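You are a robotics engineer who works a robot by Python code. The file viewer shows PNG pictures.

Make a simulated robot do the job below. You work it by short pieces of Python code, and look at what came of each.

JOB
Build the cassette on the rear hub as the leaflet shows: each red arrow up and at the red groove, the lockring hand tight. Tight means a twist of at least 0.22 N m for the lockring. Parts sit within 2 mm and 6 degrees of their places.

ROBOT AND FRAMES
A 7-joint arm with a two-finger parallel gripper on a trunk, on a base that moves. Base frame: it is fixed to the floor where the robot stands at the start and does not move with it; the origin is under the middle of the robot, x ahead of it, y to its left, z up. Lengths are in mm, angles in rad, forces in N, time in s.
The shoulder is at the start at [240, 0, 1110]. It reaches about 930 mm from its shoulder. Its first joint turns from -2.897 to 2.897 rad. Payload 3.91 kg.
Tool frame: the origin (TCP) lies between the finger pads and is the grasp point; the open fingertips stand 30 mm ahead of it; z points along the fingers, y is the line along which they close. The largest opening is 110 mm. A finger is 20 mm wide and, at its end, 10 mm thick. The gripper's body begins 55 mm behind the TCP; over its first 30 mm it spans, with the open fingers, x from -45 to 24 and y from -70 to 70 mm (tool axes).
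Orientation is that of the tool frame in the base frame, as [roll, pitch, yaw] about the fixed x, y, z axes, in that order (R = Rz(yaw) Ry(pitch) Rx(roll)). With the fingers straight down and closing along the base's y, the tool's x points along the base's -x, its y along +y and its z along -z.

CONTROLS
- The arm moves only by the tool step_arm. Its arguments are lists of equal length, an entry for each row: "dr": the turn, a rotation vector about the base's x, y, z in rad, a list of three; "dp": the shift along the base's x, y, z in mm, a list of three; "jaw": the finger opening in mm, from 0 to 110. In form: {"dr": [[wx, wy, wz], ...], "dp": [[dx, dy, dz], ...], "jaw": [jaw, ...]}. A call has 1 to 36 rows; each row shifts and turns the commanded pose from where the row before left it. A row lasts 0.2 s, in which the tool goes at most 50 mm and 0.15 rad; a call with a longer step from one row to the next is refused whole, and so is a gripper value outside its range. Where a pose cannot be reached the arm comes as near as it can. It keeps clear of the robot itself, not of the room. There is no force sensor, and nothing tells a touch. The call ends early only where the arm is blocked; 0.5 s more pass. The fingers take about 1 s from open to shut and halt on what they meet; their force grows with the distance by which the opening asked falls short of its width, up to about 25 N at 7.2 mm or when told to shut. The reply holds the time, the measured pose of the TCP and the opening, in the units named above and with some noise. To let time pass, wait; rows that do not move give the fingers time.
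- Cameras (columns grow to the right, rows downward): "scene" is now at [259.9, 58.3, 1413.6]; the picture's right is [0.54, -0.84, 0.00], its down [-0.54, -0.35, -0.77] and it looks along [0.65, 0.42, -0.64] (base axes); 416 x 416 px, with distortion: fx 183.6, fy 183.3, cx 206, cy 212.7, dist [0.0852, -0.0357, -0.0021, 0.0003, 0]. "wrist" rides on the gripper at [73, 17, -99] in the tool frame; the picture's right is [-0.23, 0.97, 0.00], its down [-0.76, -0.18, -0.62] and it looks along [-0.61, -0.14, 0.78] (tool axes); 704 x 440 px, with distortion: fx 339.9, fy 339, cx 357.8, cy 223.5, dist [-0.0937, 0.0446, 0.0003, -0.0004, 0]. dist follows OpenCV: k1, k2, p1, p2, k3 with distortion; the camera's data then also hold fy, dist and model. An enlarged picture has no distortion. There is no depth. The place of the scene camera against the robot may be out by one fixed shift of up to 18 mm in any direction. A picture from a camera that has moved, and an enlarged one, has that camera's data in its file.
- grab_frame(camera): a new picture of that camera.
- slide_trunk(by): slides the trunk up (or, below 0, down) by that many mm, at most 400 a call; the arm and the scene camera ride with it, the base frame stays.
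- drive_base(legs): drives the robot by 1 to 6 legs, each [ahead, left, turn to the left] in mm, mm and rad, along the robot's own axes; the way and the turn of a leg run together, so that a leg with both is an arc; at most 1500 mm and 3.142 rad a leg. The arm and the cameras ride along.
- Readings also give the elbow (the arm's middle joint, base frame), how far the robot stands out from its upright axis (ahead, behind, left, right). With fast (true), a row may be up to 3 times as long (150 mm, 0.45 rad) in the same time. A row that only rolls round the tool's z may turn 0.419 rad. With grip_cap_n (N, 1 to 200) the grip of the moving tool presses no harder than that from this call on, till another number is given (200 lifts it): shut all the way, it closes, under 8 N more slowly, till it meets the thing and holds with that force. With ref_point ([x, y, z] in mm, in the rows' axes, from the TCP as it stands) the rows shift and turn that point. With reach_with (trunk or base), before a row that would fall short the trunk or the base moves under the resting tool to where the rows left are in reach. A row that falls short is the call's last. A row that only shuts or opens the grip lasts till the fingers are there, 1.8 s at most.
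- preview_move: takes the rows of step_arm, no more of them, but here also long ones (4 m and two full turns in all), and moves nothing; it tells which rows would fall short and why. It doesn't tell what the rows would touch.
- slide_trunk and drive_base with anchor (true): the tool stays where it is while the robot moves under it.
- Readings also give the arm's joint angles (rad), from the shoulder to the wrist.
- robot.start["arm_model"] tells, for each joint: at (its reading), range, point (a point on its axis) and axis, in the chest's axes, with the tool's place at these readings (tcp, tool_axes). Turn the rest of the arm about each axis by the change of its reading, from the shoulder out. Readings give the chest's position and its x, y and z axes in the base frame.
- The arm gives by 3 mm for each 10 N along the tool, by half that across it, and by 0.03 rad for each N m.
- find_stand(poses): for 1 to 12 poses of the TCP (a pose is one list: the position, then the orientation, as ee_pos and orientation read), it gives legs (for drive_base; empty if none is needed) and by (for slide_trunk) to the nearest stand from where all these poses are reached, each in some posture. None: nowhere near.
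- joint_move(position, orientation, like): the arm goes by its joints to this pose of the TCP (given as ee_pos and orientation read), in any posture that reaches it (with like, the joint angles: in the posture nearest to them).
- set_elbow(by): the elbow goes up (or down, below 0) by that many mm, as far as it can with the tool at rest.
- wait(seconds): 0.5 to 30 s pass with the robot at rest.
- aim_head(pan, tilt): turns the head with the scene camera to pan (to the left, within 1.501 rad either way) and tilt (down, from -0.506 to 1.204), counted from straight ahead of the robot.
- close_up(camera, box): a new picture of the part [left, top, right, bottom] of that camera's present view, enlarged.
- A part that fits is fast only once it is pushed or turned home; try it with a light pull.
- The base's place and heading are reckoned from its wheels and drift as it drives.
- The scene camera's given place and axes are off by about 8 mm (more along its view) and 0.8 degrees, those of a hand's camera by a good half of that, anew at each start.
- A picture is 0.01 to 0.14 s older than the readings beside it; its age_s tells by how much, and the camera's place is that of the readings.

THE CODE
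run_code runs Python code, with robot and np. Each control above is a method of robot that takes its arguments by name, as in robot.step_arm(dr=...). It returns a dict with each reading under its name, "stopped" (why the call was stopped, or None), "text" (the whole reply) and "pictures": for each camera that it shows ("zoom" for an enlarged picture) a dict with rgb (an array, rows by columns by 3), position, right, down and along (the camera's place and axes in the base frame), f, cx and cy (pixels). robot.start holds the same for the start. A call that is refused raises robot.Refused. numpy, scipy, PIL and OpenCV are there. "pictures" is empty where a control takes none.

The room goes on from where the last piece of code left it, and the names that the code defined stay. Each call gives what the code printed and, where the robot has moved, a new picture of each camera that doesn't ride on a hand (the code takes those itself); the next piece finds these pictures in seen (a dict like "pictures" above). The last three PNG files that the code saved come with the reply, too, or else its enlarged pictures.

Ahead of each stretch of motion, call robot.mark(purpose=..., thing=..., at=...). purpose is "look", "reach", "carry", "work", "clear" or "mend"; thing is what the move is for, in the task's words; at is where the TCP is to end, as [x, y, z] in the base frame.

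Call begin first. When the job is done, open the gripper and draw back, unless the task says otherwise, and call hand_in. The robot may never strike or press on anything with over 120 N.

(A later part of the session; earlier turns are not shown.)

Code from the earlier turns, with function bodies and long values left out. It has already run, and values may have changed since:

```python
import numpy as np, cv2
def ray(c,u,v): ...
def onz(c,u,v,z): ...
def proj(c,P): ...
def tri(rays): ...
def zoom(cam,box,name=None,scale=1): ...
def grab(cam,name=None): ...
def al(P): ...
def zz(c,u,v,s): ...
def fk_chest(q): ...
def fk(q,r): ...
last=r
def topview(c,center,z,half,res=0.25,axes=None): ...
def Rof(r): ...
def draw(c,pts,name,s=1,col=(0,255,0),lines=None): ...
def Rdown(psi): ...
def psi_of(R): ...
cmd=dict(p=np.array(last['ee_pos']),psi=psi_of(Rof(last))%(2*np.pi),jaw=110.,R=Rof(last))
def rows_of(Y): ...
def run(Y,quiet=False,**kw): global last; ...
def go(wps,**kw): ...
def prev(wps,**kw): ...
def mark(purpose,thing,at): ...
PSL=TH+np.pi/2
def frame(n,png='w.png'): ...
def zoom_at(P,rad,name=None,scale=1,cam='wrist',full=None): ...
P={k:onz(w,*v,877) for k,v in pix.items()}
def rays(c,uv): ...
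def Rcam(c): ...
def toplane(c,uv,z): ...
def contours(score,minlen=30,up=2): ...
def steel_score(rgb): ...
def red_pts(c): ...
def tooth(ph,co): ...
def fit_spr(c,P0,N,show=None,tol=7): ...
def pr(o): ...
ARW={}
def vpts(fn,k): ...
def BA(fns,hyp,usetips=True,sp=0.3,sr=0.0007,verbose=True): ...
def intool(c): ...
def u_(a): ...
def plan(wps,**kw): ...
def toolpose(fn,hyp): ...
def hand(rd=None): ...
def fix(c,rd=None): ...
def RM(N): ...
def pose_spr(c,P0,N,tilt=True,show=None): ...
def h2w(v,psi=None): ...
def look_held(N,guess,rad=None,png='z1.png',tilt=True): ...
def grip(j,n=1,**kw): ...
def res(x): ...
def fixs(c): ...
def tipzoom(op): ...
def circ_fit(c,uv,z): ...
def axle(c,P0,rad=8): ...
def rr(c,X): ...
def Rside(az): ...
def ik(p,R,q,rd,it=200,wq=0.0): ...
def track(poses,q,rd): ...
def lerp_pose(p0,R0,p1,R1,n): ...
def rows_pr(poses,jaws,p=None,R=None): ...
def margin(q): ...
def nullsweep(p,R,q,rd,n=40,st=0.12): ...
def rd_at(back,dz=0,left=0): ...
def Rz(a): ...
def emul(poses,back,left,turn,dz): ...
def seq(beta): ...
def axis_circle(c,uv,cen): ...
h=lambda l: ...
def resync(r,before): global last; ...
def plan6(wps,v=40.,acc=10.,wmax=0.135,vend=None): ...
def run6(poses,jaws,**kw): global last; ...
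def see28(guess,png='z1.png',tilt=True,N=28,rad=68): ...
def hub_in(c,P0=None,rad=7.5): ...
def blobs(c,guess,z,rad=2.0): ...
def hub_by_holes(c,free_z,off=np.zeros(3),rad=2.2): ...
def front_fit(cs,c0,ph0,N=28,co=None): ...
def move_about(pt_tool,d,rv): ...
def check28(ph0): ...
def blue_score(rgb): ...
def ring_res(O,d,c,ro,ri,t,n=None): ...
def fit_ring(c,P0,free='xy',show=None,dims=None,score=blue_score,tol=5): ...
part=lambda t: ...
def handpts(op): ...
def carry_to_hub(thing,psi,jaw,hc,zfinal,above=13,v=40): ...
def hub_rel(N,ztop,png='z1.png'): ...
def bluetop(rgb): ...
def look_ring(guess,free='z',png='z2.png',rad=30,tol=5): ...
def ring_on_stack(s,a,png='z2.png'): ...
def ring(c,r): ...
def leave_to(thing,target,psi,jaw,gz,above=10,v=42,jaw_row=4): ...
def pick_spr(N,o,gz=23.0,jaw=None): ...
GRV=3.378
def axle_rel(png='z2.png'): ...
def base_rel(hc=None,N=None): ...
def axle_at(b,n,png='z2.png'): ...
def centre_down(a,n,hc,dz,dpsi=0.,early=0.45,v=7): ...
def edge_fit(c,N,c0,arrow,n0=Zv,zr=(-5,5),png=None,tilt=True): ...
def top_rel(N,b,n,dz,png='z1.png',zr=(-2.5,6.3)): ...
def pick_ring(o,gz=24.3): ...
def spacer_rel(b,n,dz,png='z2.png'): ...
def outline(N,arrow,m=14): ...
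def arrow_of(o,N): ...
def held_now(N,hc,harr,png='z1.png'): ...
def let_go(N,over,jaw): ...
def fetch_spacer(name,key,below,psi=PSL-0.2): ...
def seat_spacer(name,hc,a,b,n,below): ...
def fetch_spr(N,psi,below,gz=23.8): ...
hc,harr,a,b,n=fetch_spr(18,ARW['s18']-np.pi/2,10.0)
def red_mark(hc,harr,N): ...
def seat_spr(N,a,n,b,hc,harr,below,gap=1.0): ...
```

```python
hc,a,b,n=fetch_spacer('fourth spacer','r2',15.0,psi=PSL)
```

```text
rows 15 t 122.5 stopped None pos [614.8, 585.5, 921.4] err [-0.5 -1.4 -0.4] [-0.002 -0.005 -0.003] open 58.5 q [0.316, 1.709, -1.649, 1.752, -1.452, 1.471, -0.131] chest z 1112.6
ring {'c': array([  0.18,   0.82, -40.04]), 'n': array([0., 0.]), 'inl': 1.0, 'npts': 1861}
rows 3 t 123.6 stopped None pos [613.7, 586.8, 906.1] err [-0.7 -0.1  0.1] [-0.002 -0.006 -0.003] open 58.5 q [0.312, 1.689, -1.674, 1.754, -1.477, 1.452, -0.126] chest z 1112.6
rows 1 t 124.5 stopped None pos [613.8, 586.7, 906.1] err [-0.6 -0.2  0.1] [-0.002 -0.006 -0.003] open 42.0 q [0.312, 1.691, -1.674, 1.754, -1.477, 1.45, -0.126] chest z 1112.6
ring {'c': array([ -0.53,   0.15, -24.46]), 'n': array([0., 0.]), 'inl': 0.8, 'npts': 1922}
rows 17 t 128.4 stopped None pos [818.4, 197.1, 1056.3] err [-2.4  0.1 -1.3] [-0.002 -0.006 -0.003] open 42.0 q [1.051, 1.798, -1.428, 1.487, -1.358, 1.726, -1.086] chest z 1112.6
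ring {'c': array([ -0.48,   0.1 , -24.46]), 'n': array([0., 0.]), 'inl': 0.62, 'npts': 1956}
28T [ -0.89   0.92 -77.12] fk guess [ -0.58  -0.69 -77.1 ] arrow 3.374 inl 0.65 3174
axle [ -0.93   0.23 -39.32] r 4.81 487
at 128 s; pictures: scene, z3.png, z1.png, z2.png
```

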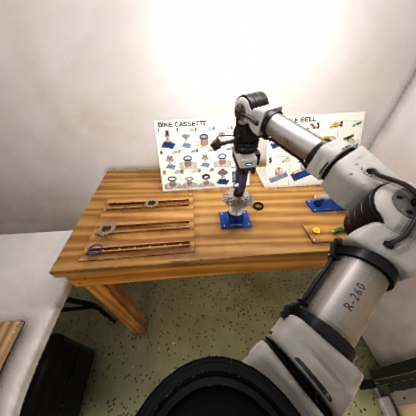

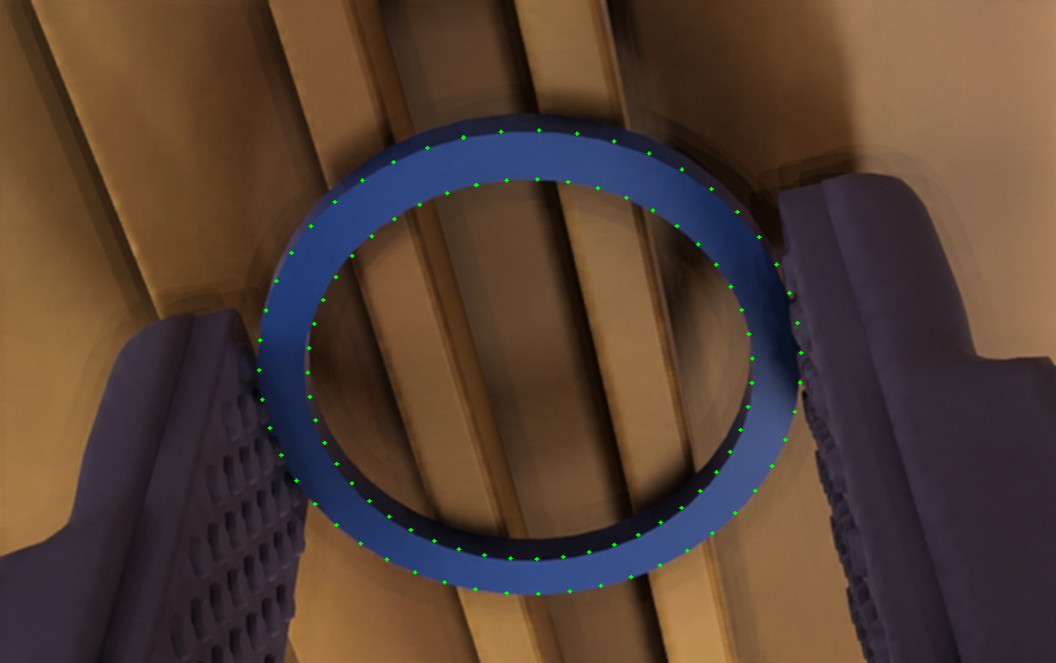

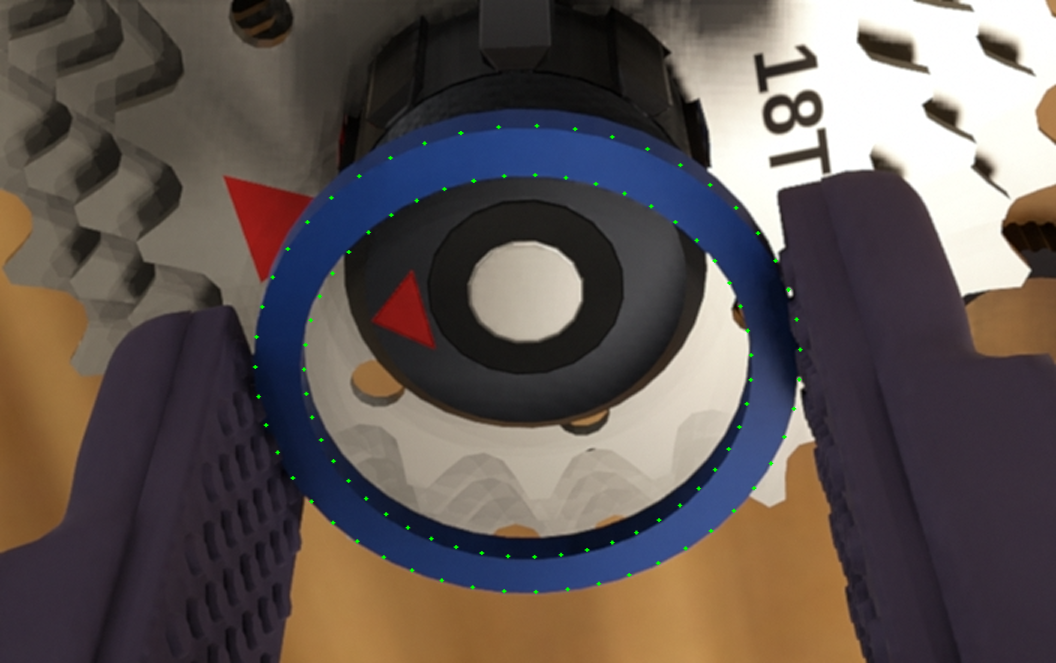

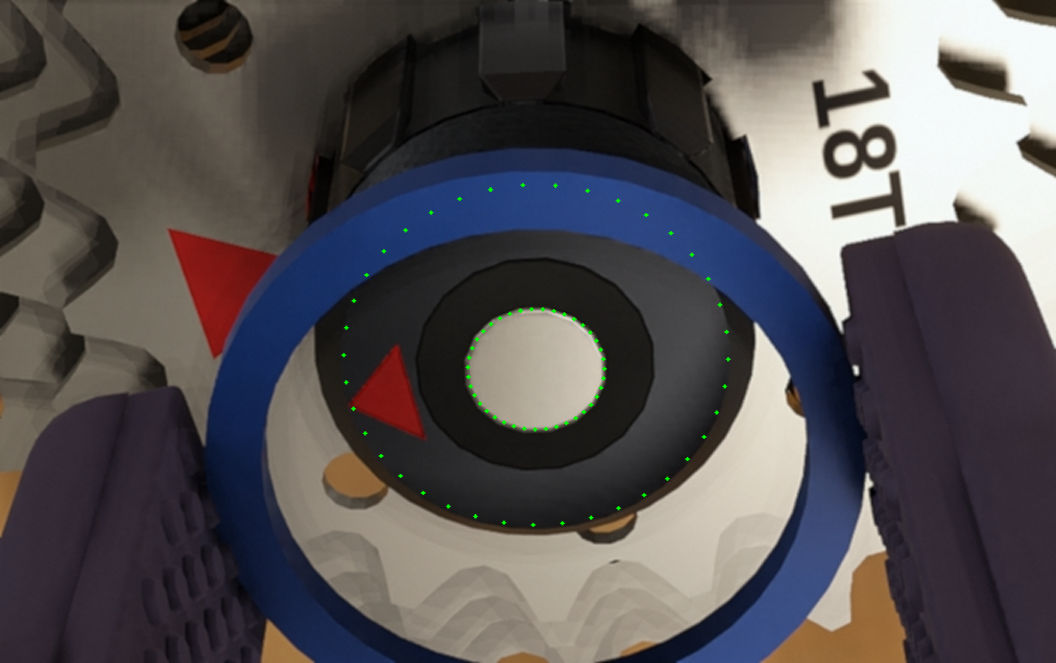

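```python
seat_spacer('fourth spacer',hc,a,b,n,14.95)
```

```text
shift [-0.49  0.04]
rows 6 t 129.9 stopped None pos [820.4, 196.4, 1025.8] err [-0.5 -0.2 -0.2] [-0.002 -0.006 -0.003] open 42.0 q [1.058, 1.747, -1.447, 1.515, -1.405, 1.698, -1.075] chest z 1110.9
ring {'c': array([ -0.63,   0.38, -24.46]), 'n': array([0., 0.]), 'inl': 0.73, 'npts': 978}
28T [ -0.25   1.56 -45.97] fk guess [  0.89   1.75 -45.9 ] arrow 3.373 inl 0.65 3663
rows 1 t 130.7 stopped None pos [820.1, 196.1, 1025.7] err [-0.8 -0.5 -0.3] [-0.002 -0.006 -0.003] open 59.8 q [1.058, 1.747, -1.449, 1.517, -1.405, 1.698, -1.075] chest z 1110.9
28T [ -0.14   1.39 -45.03] fk guess [  0.54   1.15 -45.03] arrow 3.373 inl 0.67 3638
spacer, if seated, is aside by [-0.27 -0.61] inl 0.96 949
at 131 s; pictures: scene, z1.png, z2.png
```

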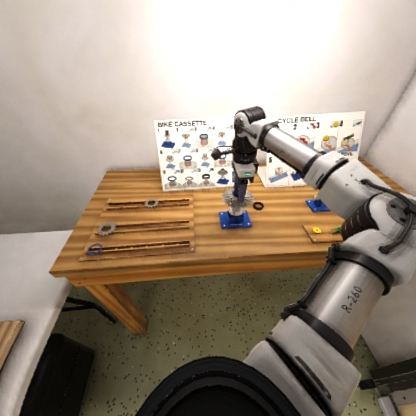

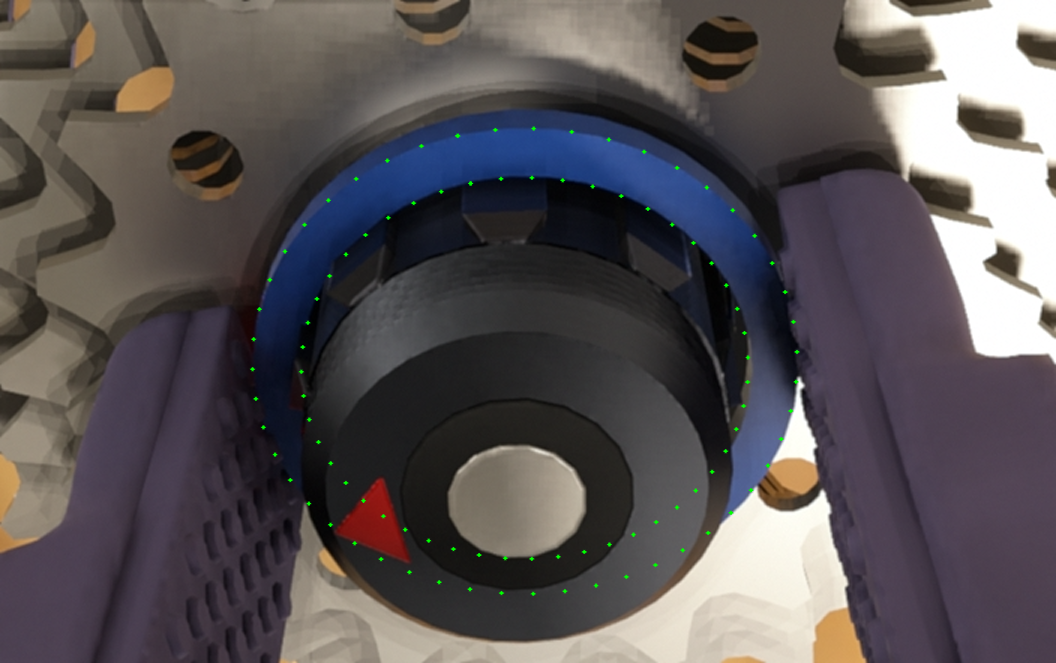

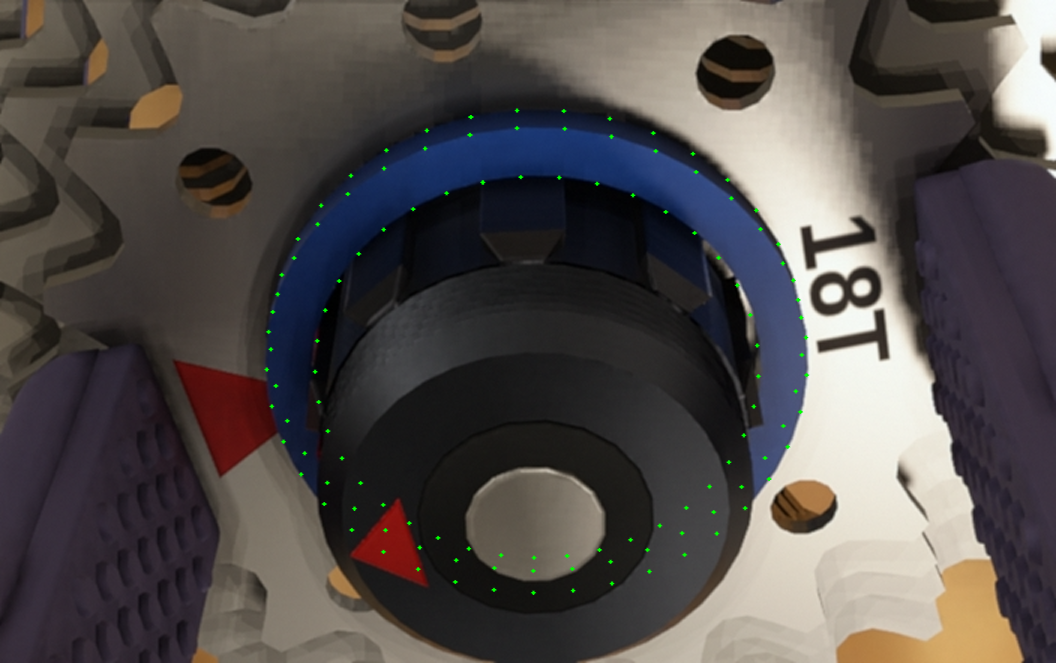

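```python
hc,harr,a,b,n=fetch_spr(16,ARW['s16']-3*np.pi/8,15.0)
```

```text
rows 16 t 134.4 stopped None pos [688.8, 671.0, 920.4] err [-0.2  1.9 -0.8] [-0.004 -0.002 -0.005] open 82.7 q [0.054, 1.67, -1.67, 1.241, -1.447, 1.515, -0.15] chest z 1110.9
{'c': array([ -0.725,   1.243, -40.565]), 'ph': np.float64(-0.1914), 'n': array([-0.004, -0.002,  1.   ]), 'rms': np.float64(0.0539), 'npts': np.int64(2975), 'inl': np.float64(0.9594), 'arrow': np.float64(1.1831), 'arr_raw': np.float64(1.1834)}
rows 3 t 135.5 stopped None pos [686.8, 666.9, 903.5] err [-1.  -1.4 -0.9] [-0.002 -0.002 -0.005] open 82.7 q [0.059, 1.649, -1.686, 1.253, -1.463, 1.491, -0.143] chest z 1110.9
rows 1 t 136.2 stopped None pos [686.8, 667.0, 903.4] err [-1.  -1.3 -1. ] [-0.002 -0.002 -0.005] open 67.2 q [0.059, 1.649, -1.686, 1.253, -1.463, 1.491, -0.143] chest z 1110.9
{'c': array([  0.716,   0.27 , -23.685]), 'ph': np.float64(0.1996), 'n': array([-0.005, -0.   ,  1.   ]), 'rms': np.float64(0.1075), 'npts': np.int64(1786), 'inl': np.float64(0.5646), 'arrow': np.float64(1.1814), 'arr_raw': np.float64(1.1787)}
arrow in hand 1.1814 (red mark 1.1787)
rows 19 t 140.4 stopped None pos [820.1, 196.3, 1057.4] err [-0.3 -0.2 -0.2] [-0.004 -0.002 -0.007] open 67.2 q [1.045, 1.773, -1.396, 1.478, -1.384, 1.759, -1.464] chest z 1109.9
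held [  1.085   0.409 -22.717   1.186  -0.02    0.012] score 0.66 was [  0.72   0.27 -23.68] 1.181 arrow world 3.376
28T [  1.18  -0.26 -76.29] fk guess [  1.92   0.85 -76.93] arrow 3.374 inl 0.74 2723
axle [  0.92  -0.74 -38.49] r 4.78 484
at 140 s; pictures: scene, z1.png, z3.png, z2.png
```

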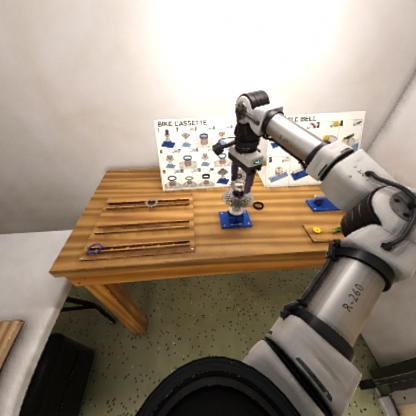

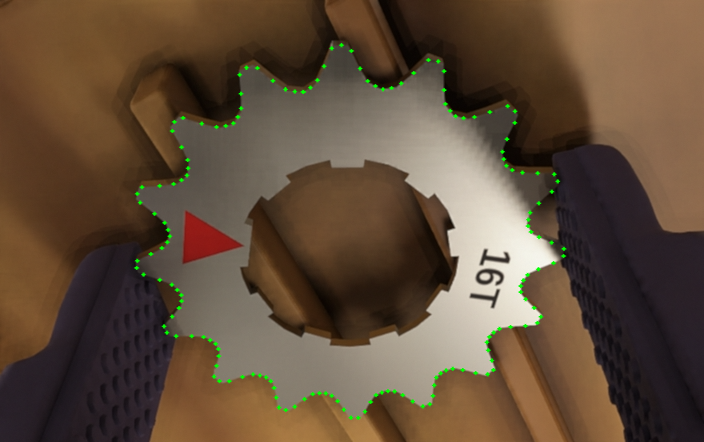

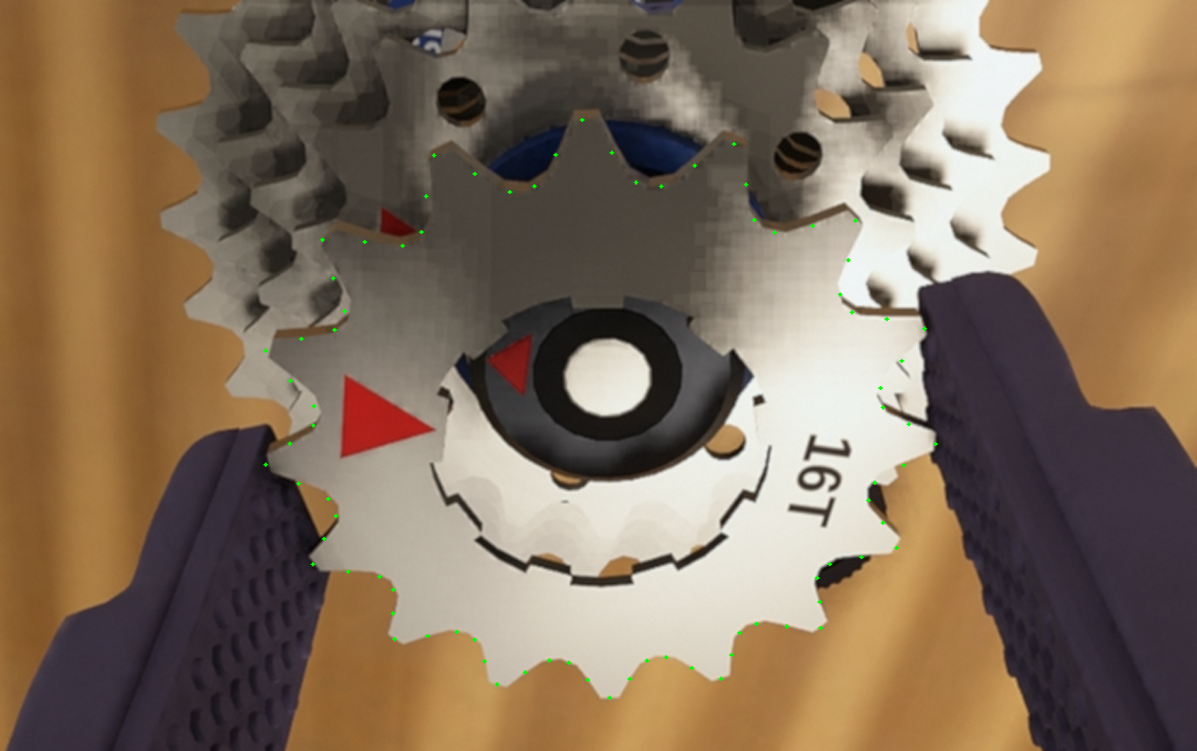

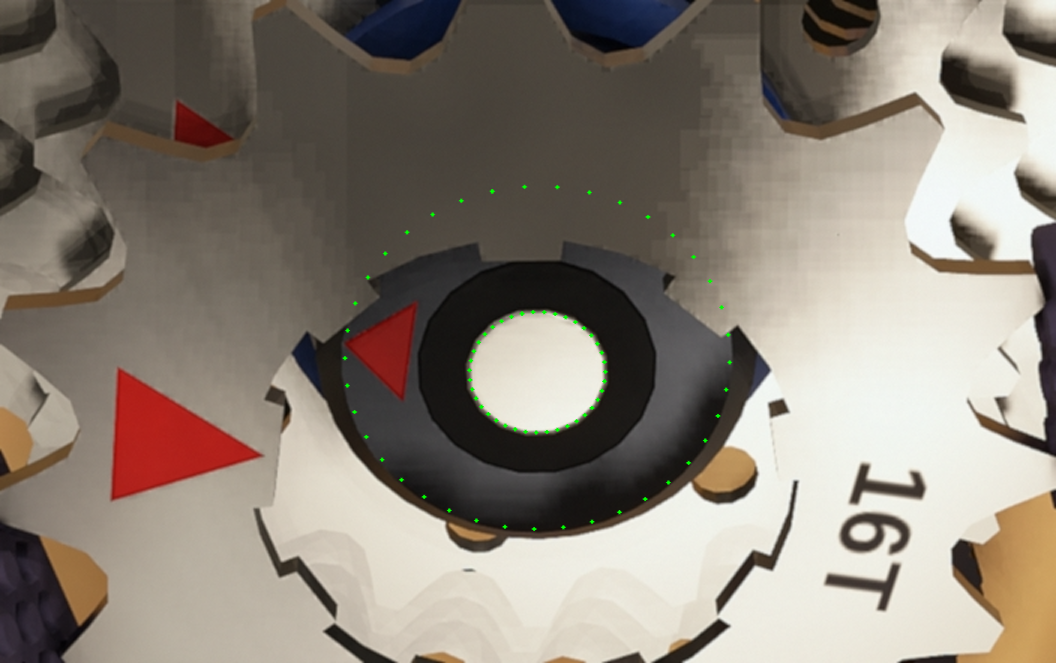

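```python
if seat_spr(16,a,n,b,hc,harr,14.95): x=let_go(16,19.9,81)
```

```text
mark [ 8.888 21.736] 1.1826247546130517 1.1813650816879202
shift [ 0.15 -1.  ]
rows 4 t 141.5 stopped None pos [820.6, 197.0, 1040.9] err [-0.6 -0.2 -0.4] [-0.005 -0.    -0.007] open 67.2 q [1.047, 1.754, -1.415, 1.494, -1.401, 1.738, -1.456] chest z 1109.8
28T [ -0.03   1.08 -60.55] fk guess [  1.34   1.86 -61.02] arrow 3.374 inl 0.69 2802
axle [ -0.23   0.66 -22.75] r 4.81 499
off 1.03 arrow 3.371
shift [-0.94  0.39]
rows 4 t 142.7 stopped None pos [820.0, 195.5, 1025.9] err [-1.4 -0.7 -0.8] [-0.004 -0.002 -0.007] open 67.2 q [1.052, 1.735, -1.431, 1.506, -1.417, 1.719, -1.454] chest z 1109.8
held [  0.985   0.317 -23.846   1.183   0.021  -0.003] score 0.63 was [  0.72   0.27 -23.68] 1.181 arrow world 3.373
28T [  1.26   1.   -45.86] fk guess [  2.43   1.89 -46.59] arrow 3.374 inl 0.65 3473
mark [ 8.89  21.742]
rows 1 t 143.5 stopped None pos [820.0, 195.5, 1025.9] err [-1.4 -0.7 -0.8] [-0.003 -0.001 -0.001] open 81.2 q [1.052, 1.735, -1.431, 1.506, -1.417, 1.719, -1.463] chest z 1109.9
28T [  1.26   1.   -45.89] fk guess [  2.33   1.75 -46.69] arrow 3.371 inl 0.60 3865
16T: over 28T 19.59, aside [-0.51 -0.65] arrow 3.379 tilt [ 0.033 -0.002] score 0.57 in hand [  0.69   0.38 -26.3 ]
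at 144 s; pictures: scene, z2.png, z1.png, z3.png
```

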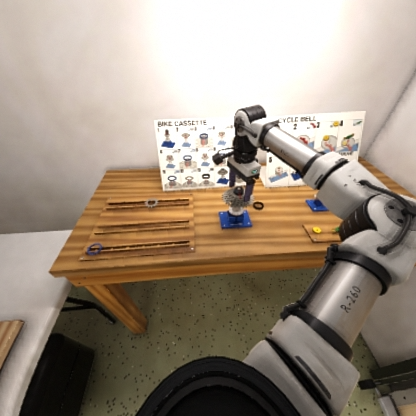

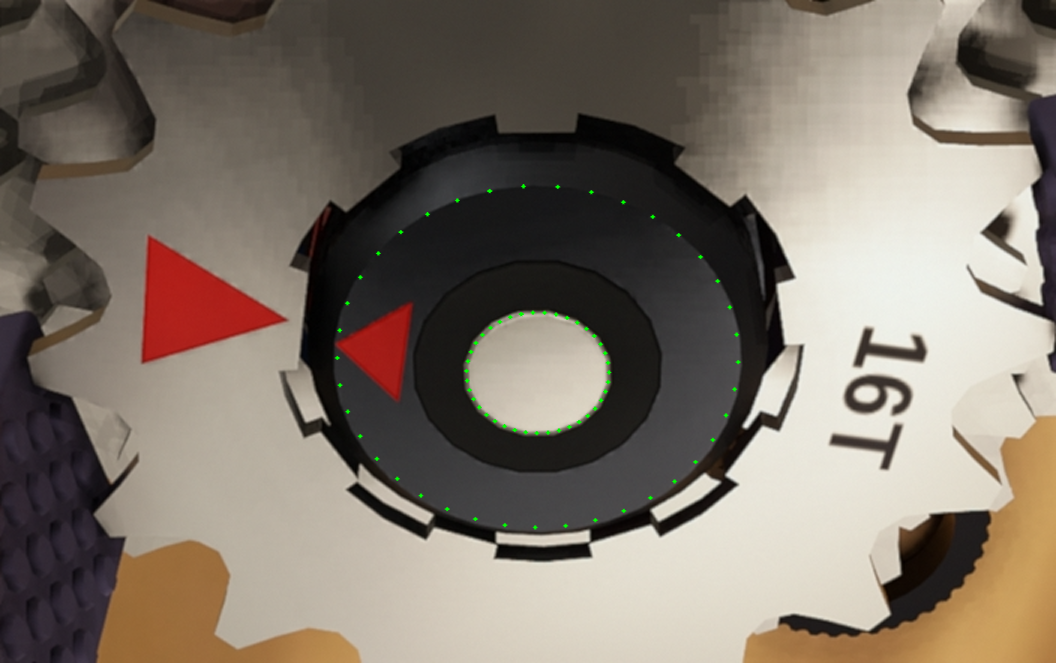

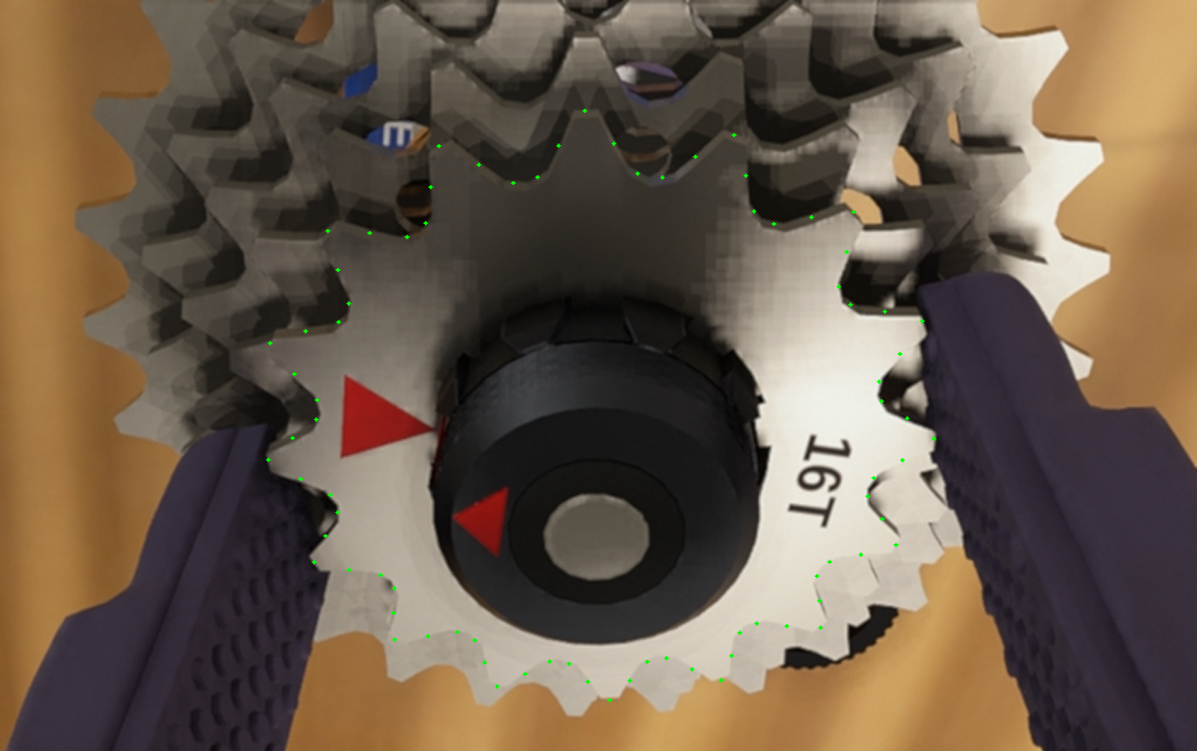

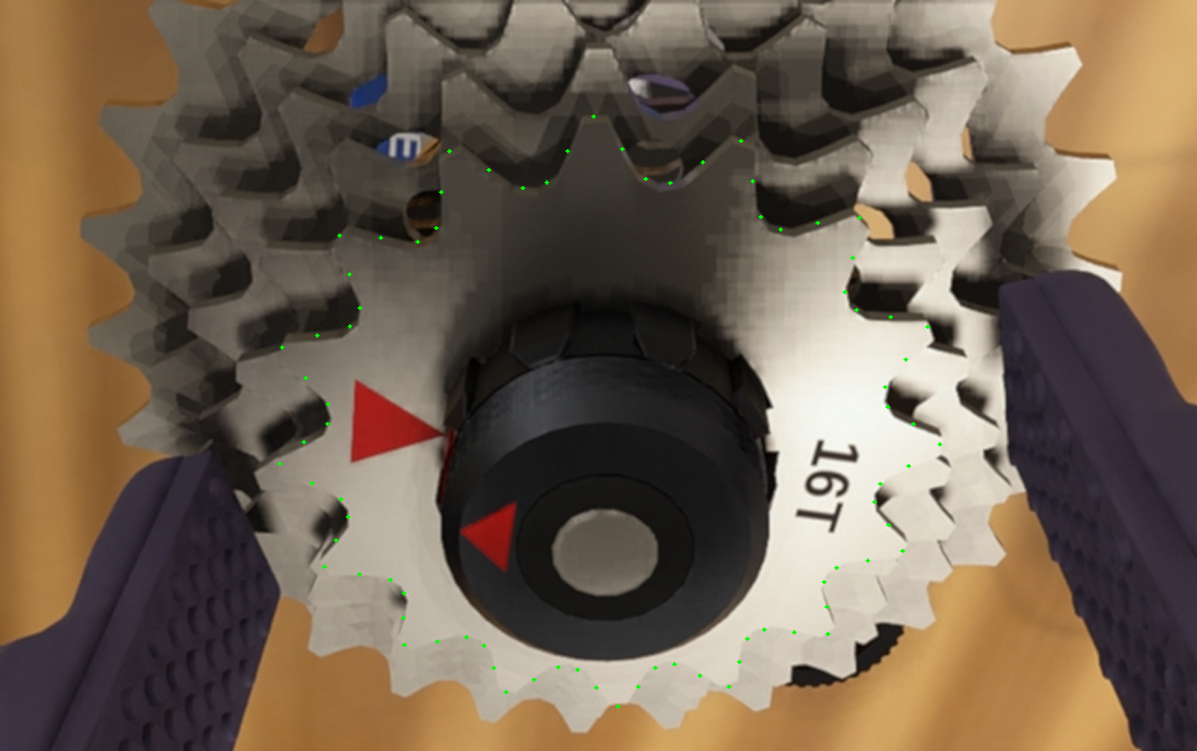

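```python
hc,a,b,n=fetch_spacer('fifth spacer','r1',19.9,psi=PSL+0.1)
x=top_rel(16,b,n,19.9,png='z3.png',zr=(-1.25,2.6))
```

```text
rows 17 t 147.6 stopped None pos [597.6, 655.9, 921.0] err [-0.7 -1.  -0.8] [ 0.001 -0.005  0.003] open 58.3 q [0.124, 1.682, -1.648, 1.58, -1.463, 1.492, -0.213] chest z 1111.9
ring {'c': array([  0.34,   0.7 , -39.68]), 'n': array([0., 0.]), 'inl': 0.97, 'npts': 1864}
rows 3 t 148.5 stopped None pos [597.9, 656.4, 905.6] err [ 0.4 -0.6 -0.8] [ 0.003 -0.004  0.004] open 58.3 q [0.12, 1.663, -1.667, 1.578, -1.482, 1.473, -0.213] chest z 1111.9
rows 1 t 149.4 stopped None pos [597.9, 656.3, 905.7] err [ 0.4 -0.7 -0.7] [ 0.003 -0.003 -0.003] open 42.0 q [0.12, 1.663, -1.667, 1.578, -1.482, 1.473, -0.208] chest z 1111.9
ring {'c': array([ -0.22,   0.15, -24.45]), 'n': array([0., 0.]), 'inl': 0.84, 'npts': 1856}
rows 18 t 153.4 stopped None pos [818.8, 196.2, 1057.1] err [-0.  -0.9 -0.5] [ 0.003 -0.003 -0.003] open 42.0 q [1.051, 1.775, -1.401, 1.487, -1.379, 1.751, -1.185] chest z 1110.3
ring {'c': array([ -0.2 ,   0.22, -24.45]), 'n': array([0., 0.]), 'inl': 0.71, 'npts': 1968}
28T [ -0.09  -0.34 -76.87] fk guess [ -0.33  -0.03 -75.72] arrow 3.373 inl 0.77 2862
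axle [  0.01  -0.96 -39.07] r 4.79 485
16T: over 28T 19.60, aside [-0.37 -0.67] arrow 3.382 tilt [ 0.011 -0.002] score 0.53 in hand [ -0.42  -1.08 -57.27]
at 153 s; pictures: scene, z1.png, z2.png, z3.png
```

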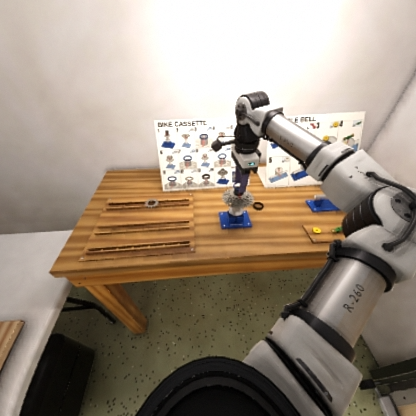

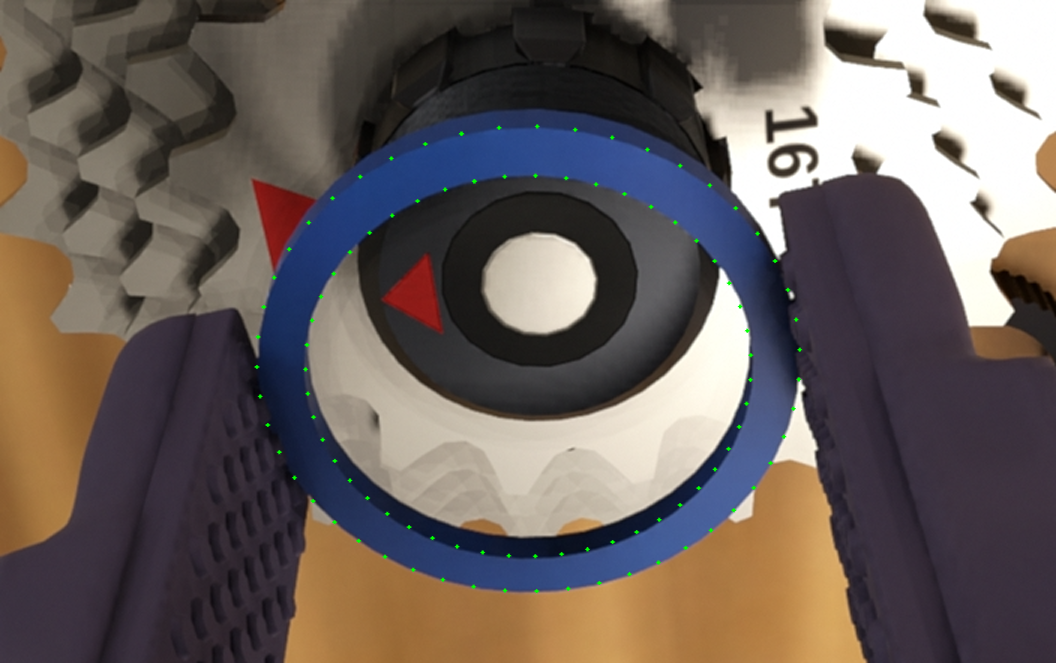

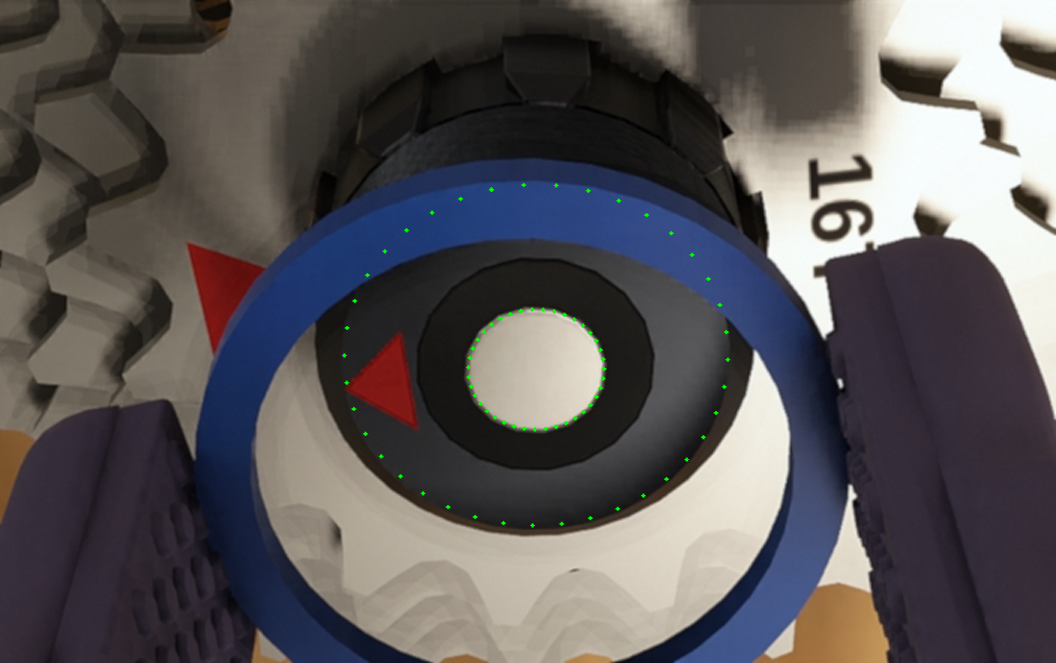

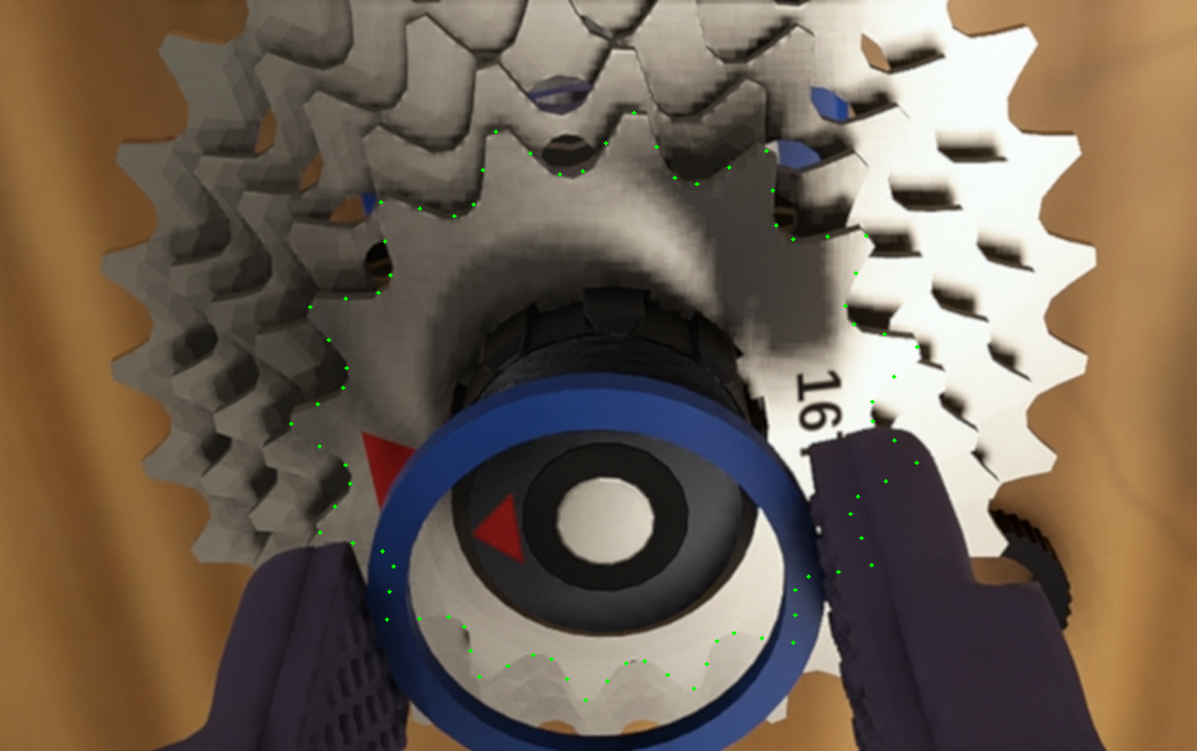

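```python
seat_spacer('fifth spacer',hc,a,b,n,19.85)
```

```text
shift [ 0.23 -1.23]
rows 5 t 154.7 stopped None pos [818.6, 197.9, 1031.5] err [-1.3  0.2  0.3] [ 0.003 -0.003 -0.003] open 42.0 q [1.054, 1.742, -1.431, 1.51, -1.407, 1.716, -1.176] chest z 1110.3
ring {'c': array([ -0.3 ,   0.3 , -24.45]), 'n': array([0., 0.]), 'inl': 0.66, 'npts': 1234}
28T [ -0.23   0.93 -51.09] fk guess [ -1.39   1.57 -49.7 ] arrow 3.373 inl 0.62 3768
rows 1 t 155.5 stopped None pos [818.6, 198.1, 1031.4] err [-1.3  0.4  0.2] [ 0.003 -0.003 -0.003] open 60.0 q [1.054, 1.742, -1.431, 1.51, -1.407, 1.716, -1.176] chest z 1110.3
28T [ -0.49   1.07 -50.88] fk guess [ -1.39   1.57 -49.7 ] arrow 3.373 inl 0.62 3704
spacer, if seated, is aside by [-0.15 -0.79] inl 0.97 940
at 156 s; pictures: scene, z1.png, z2.png
```

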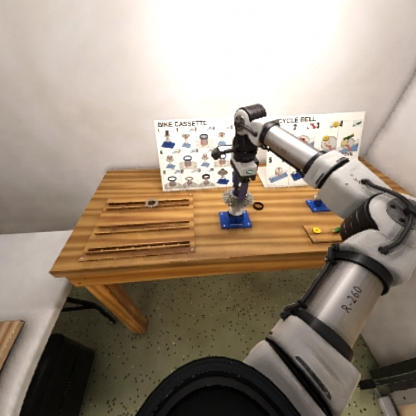

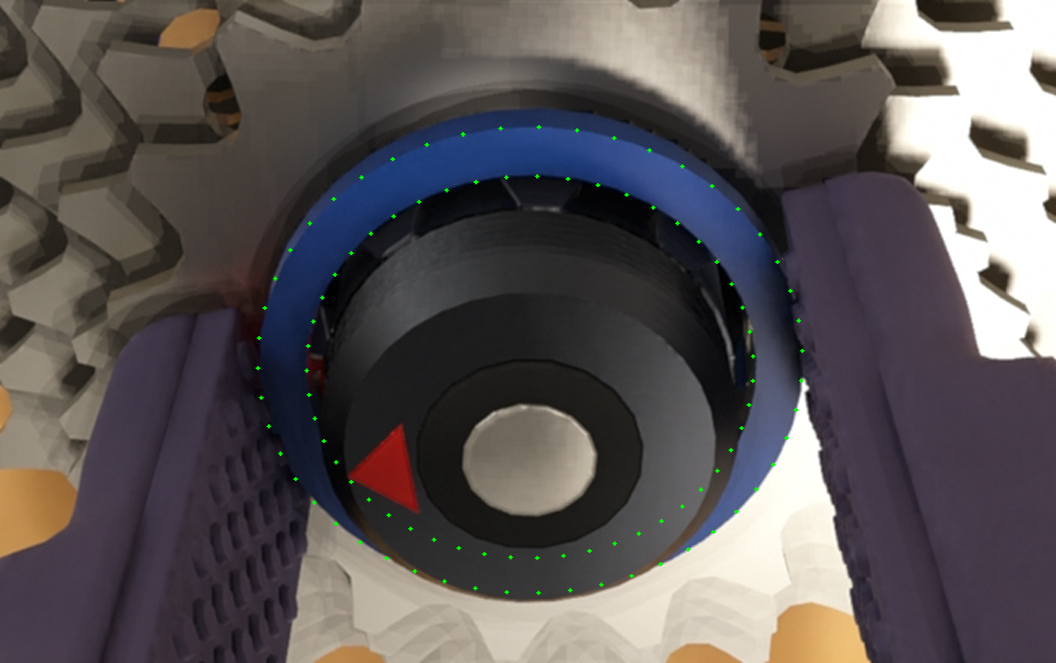

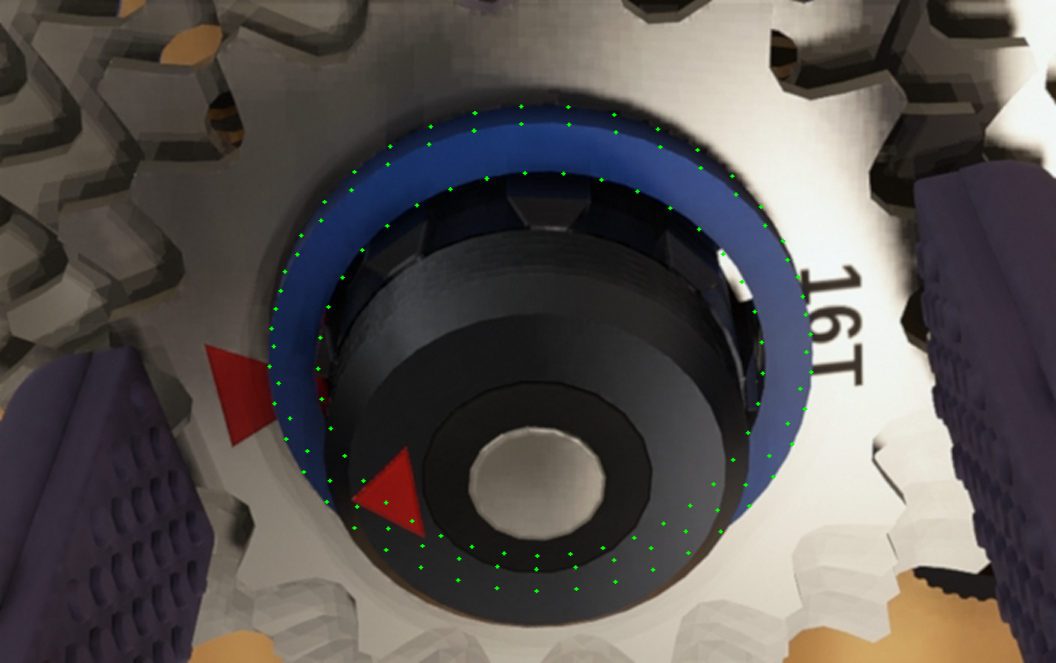

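```python
hc,harr,a,b,n=fetch_spr(14,ARW['s14'],19.85,gz=24.8)
```

```text
rows 14 t 158.7 stopped None pos [851.6, 556.6, 921.0] err [-0.2 -0.7 -0.2] [-0.004 -0.005 -0.001] open 74.9 q [0.159, 1.613, -1.613, 0.86, -1.517, 1.566, -1.199] chest z 1110.3
{'c': array([  0.547,   0.812, -40.341]), 'ph': np.float64(-0.0001), 'n': array([-0.004, -0.002,  1.   ]), 'rms': np.float64(0.0537), 'npts': np.int64(2741), 'inl': np.float64(0.8892), 'arrow': np.float64(6.0586), 'arr_raw': np.float64(6.2816)}
rows 3 t 159.6 stopped None pos [850.5, 555.6, 904.9] err [-0.3 -1.7 -0.8] [-0.004 -0.005 -0.001] open 74.9 q [0.162, 1.592, -1.623, 0.869, -1.527, 1.545, -1.192] chest z 1110.3
rows 1 t 160.6 stopped None pos [850.4, 555.5, 905.0] err [-0.4 -1.8 -0.7] [-0.004 -0.005 -0.001] open 59.7 q [0.162, 1.593, -1.623, 0.871, -1.527, 1.545, -1.192] chest z 1110.3
{'c': array([  0.205,   0.286, -24.748]), 'ph': np.float64(0.0001), 'n': array([-0.006, -0.008,  1.   ]), 'rms': np.float64(0.0715), 'npts': np.int64(2308), 'inl': np.float64(0.7607), 'arrow': np.float64(6.0588), 'arr_raw': np.float64(6.28)}
arrow in hand 6.2832 (red mark 6.2800)
Traceback (most recent call last):
  File "code93", line 2, in <module>
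    hc,harr,a,b,n=fetch_spr(14,ARW['s14'],19.85,gz=24.8)
                  ~~~~~~~~~^^^^^^^^^^^^^^^^^^^^^^^^^^^^^
  File "code85", line 10, in fetch_spr
    assert abs(harr+psi-ARW[k])<0.15
           ^^^^^^^^^^^^^^^^^^^^^^^^^
AssertionError
at 161 s; pictures: scene, z1.png
```

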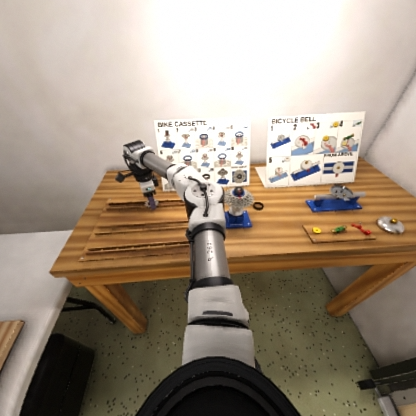

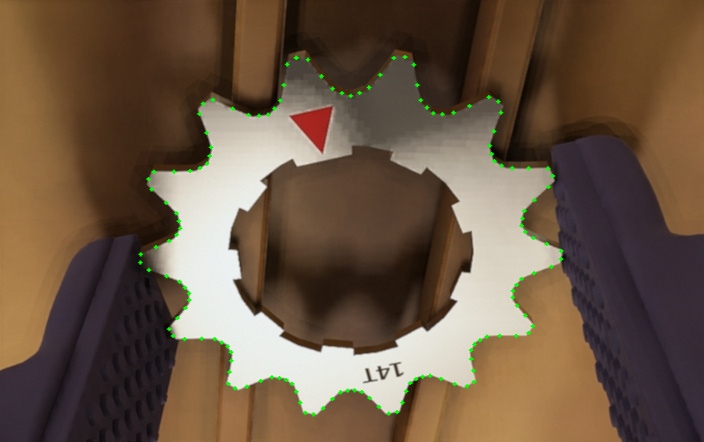

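```python
hc=np.array([0.2,0.28,-24.75]);harr=0.0001
r=carry_to_hub('14T sprocket',GRV-harr,cmd['jaw'],hc,980.5+19.85+31,above=9,v=36)
x=held_now(14,hc,harr,'z3.png')
b,n=base_rel(hc,14);a=axle_at(b,n)
```

```text
rows 17 t 164.3 stopped None pos [819.3, 194.3, 1058.2] err [-0.2 -2.   0.6] [ 0.     0.001 -0.003] open 59.7 q [1.045, 1.782, -1.405, 1.475, -1.374, 1.754, -2.653] chest z 1109.0
held [  0.905   0.063 -23.158  -0.001  -0.031  -0.007] score 0.66 was [  0.2    0.28 -24.75] 0.0 arrow world -2.909
28T [ -0.41  -1.25 -77.12] fk guess [  0.61  -0.58 -76.54] arrow 3.372 inl 0.78 2538
axle [ -0.8   -1.38 -39.32] r 4.96 499
at 164 s; pictures: scene, z3.png, z2.png
```

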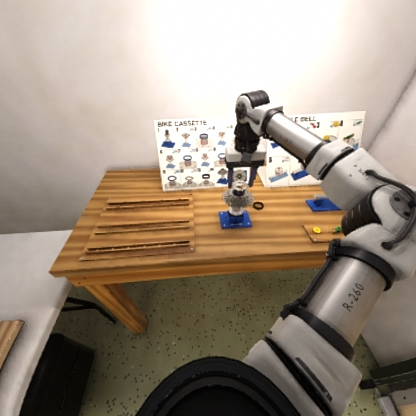

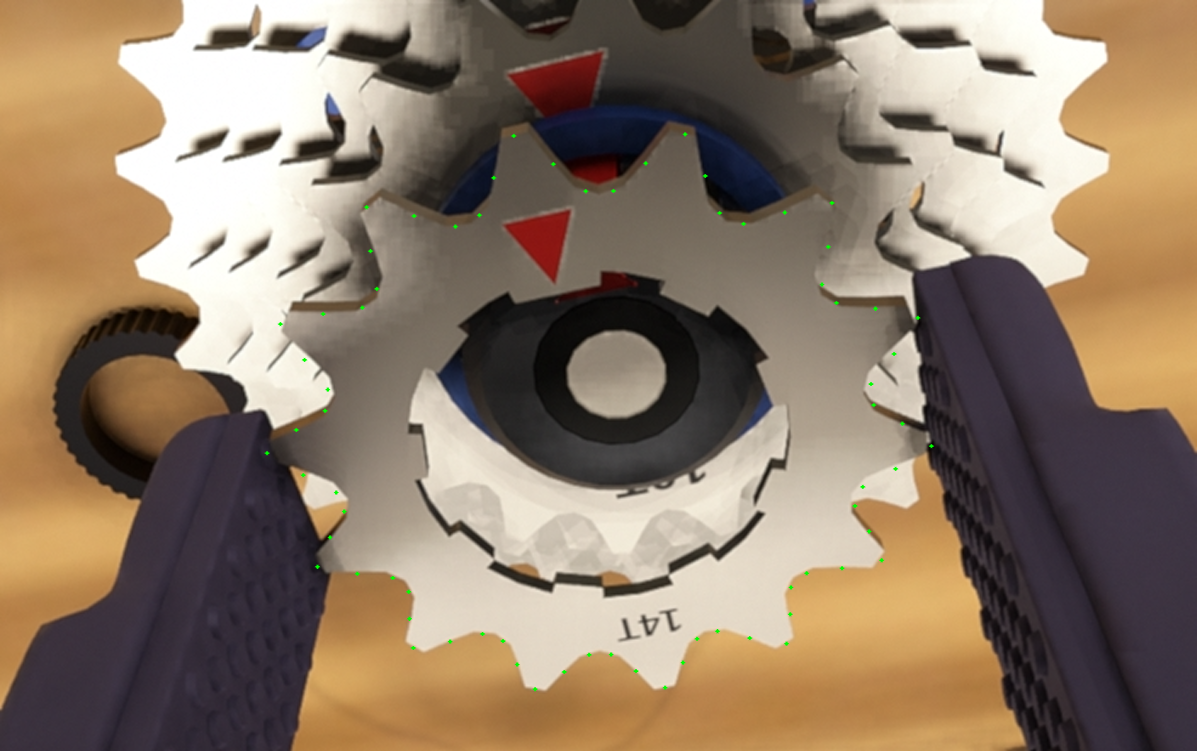

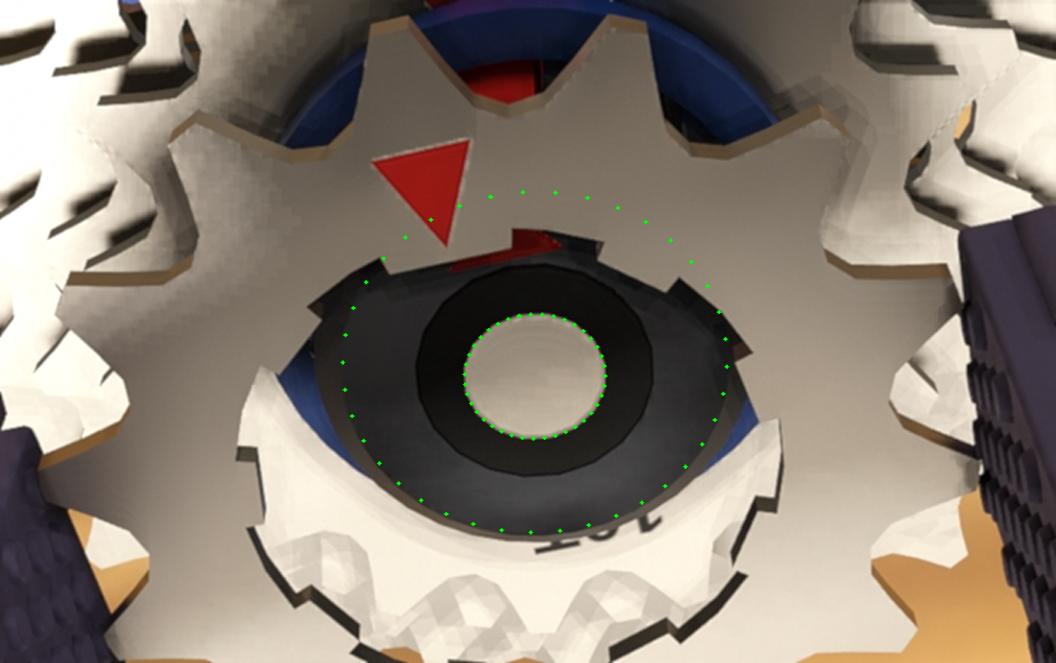

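```python
ok=seat_spr(14,a,n,b,hc,harr,19.85,gap=0.8);print(ok)
```

```text
mark [22.229 -1.201] -0.05397485604274536 0.0001
shift [-0.98 -1.67]
rows 4 t 165.4 stopped None pos [819.5, 198.7, 1042.2] err [-0.5  0.5  0.7] [-0.001  0.001 -0.003] open 59.7 q [1.044, 1.761, -1.422, 1.491, -1.391, 1.733, -2.642] chest z 1109.0
28T [  0.7    1.19 -61.28] fk guess [  1.9    2.26 -60.57] arrow 3.372 inl 0.74 2871
axle [  0.29   1.08 -23.48] r 5.00 513
off 0.81 arrow 3.375
shift [0.09 0.8 ]
rows 3 t 166.3 stopped None pos [820.1, 195.7, 1031.4] err [-0.  -1.7  0.5] [-0.001  0.001 -0.003] open 59.7 q [1.049, 1.747, -1.435, 1.501, -1.403, 1.719, -2.642] chest z 1109.0
held [  0.137   0.18  -24.882   0.     -0.005  -0.01 ] score 0.72 was [  0.2    0.28 -24.75] 0.0 arrow world -2.908
28T [  0.67  -0.25 -50.3 ] fk guess [  1.82   0.77 -49.38] arrow 3.372 inl 0.79 3213
mark [22.371 -0.885]
True
at 166 s; pictures: scene, z2.png, z1.png
```

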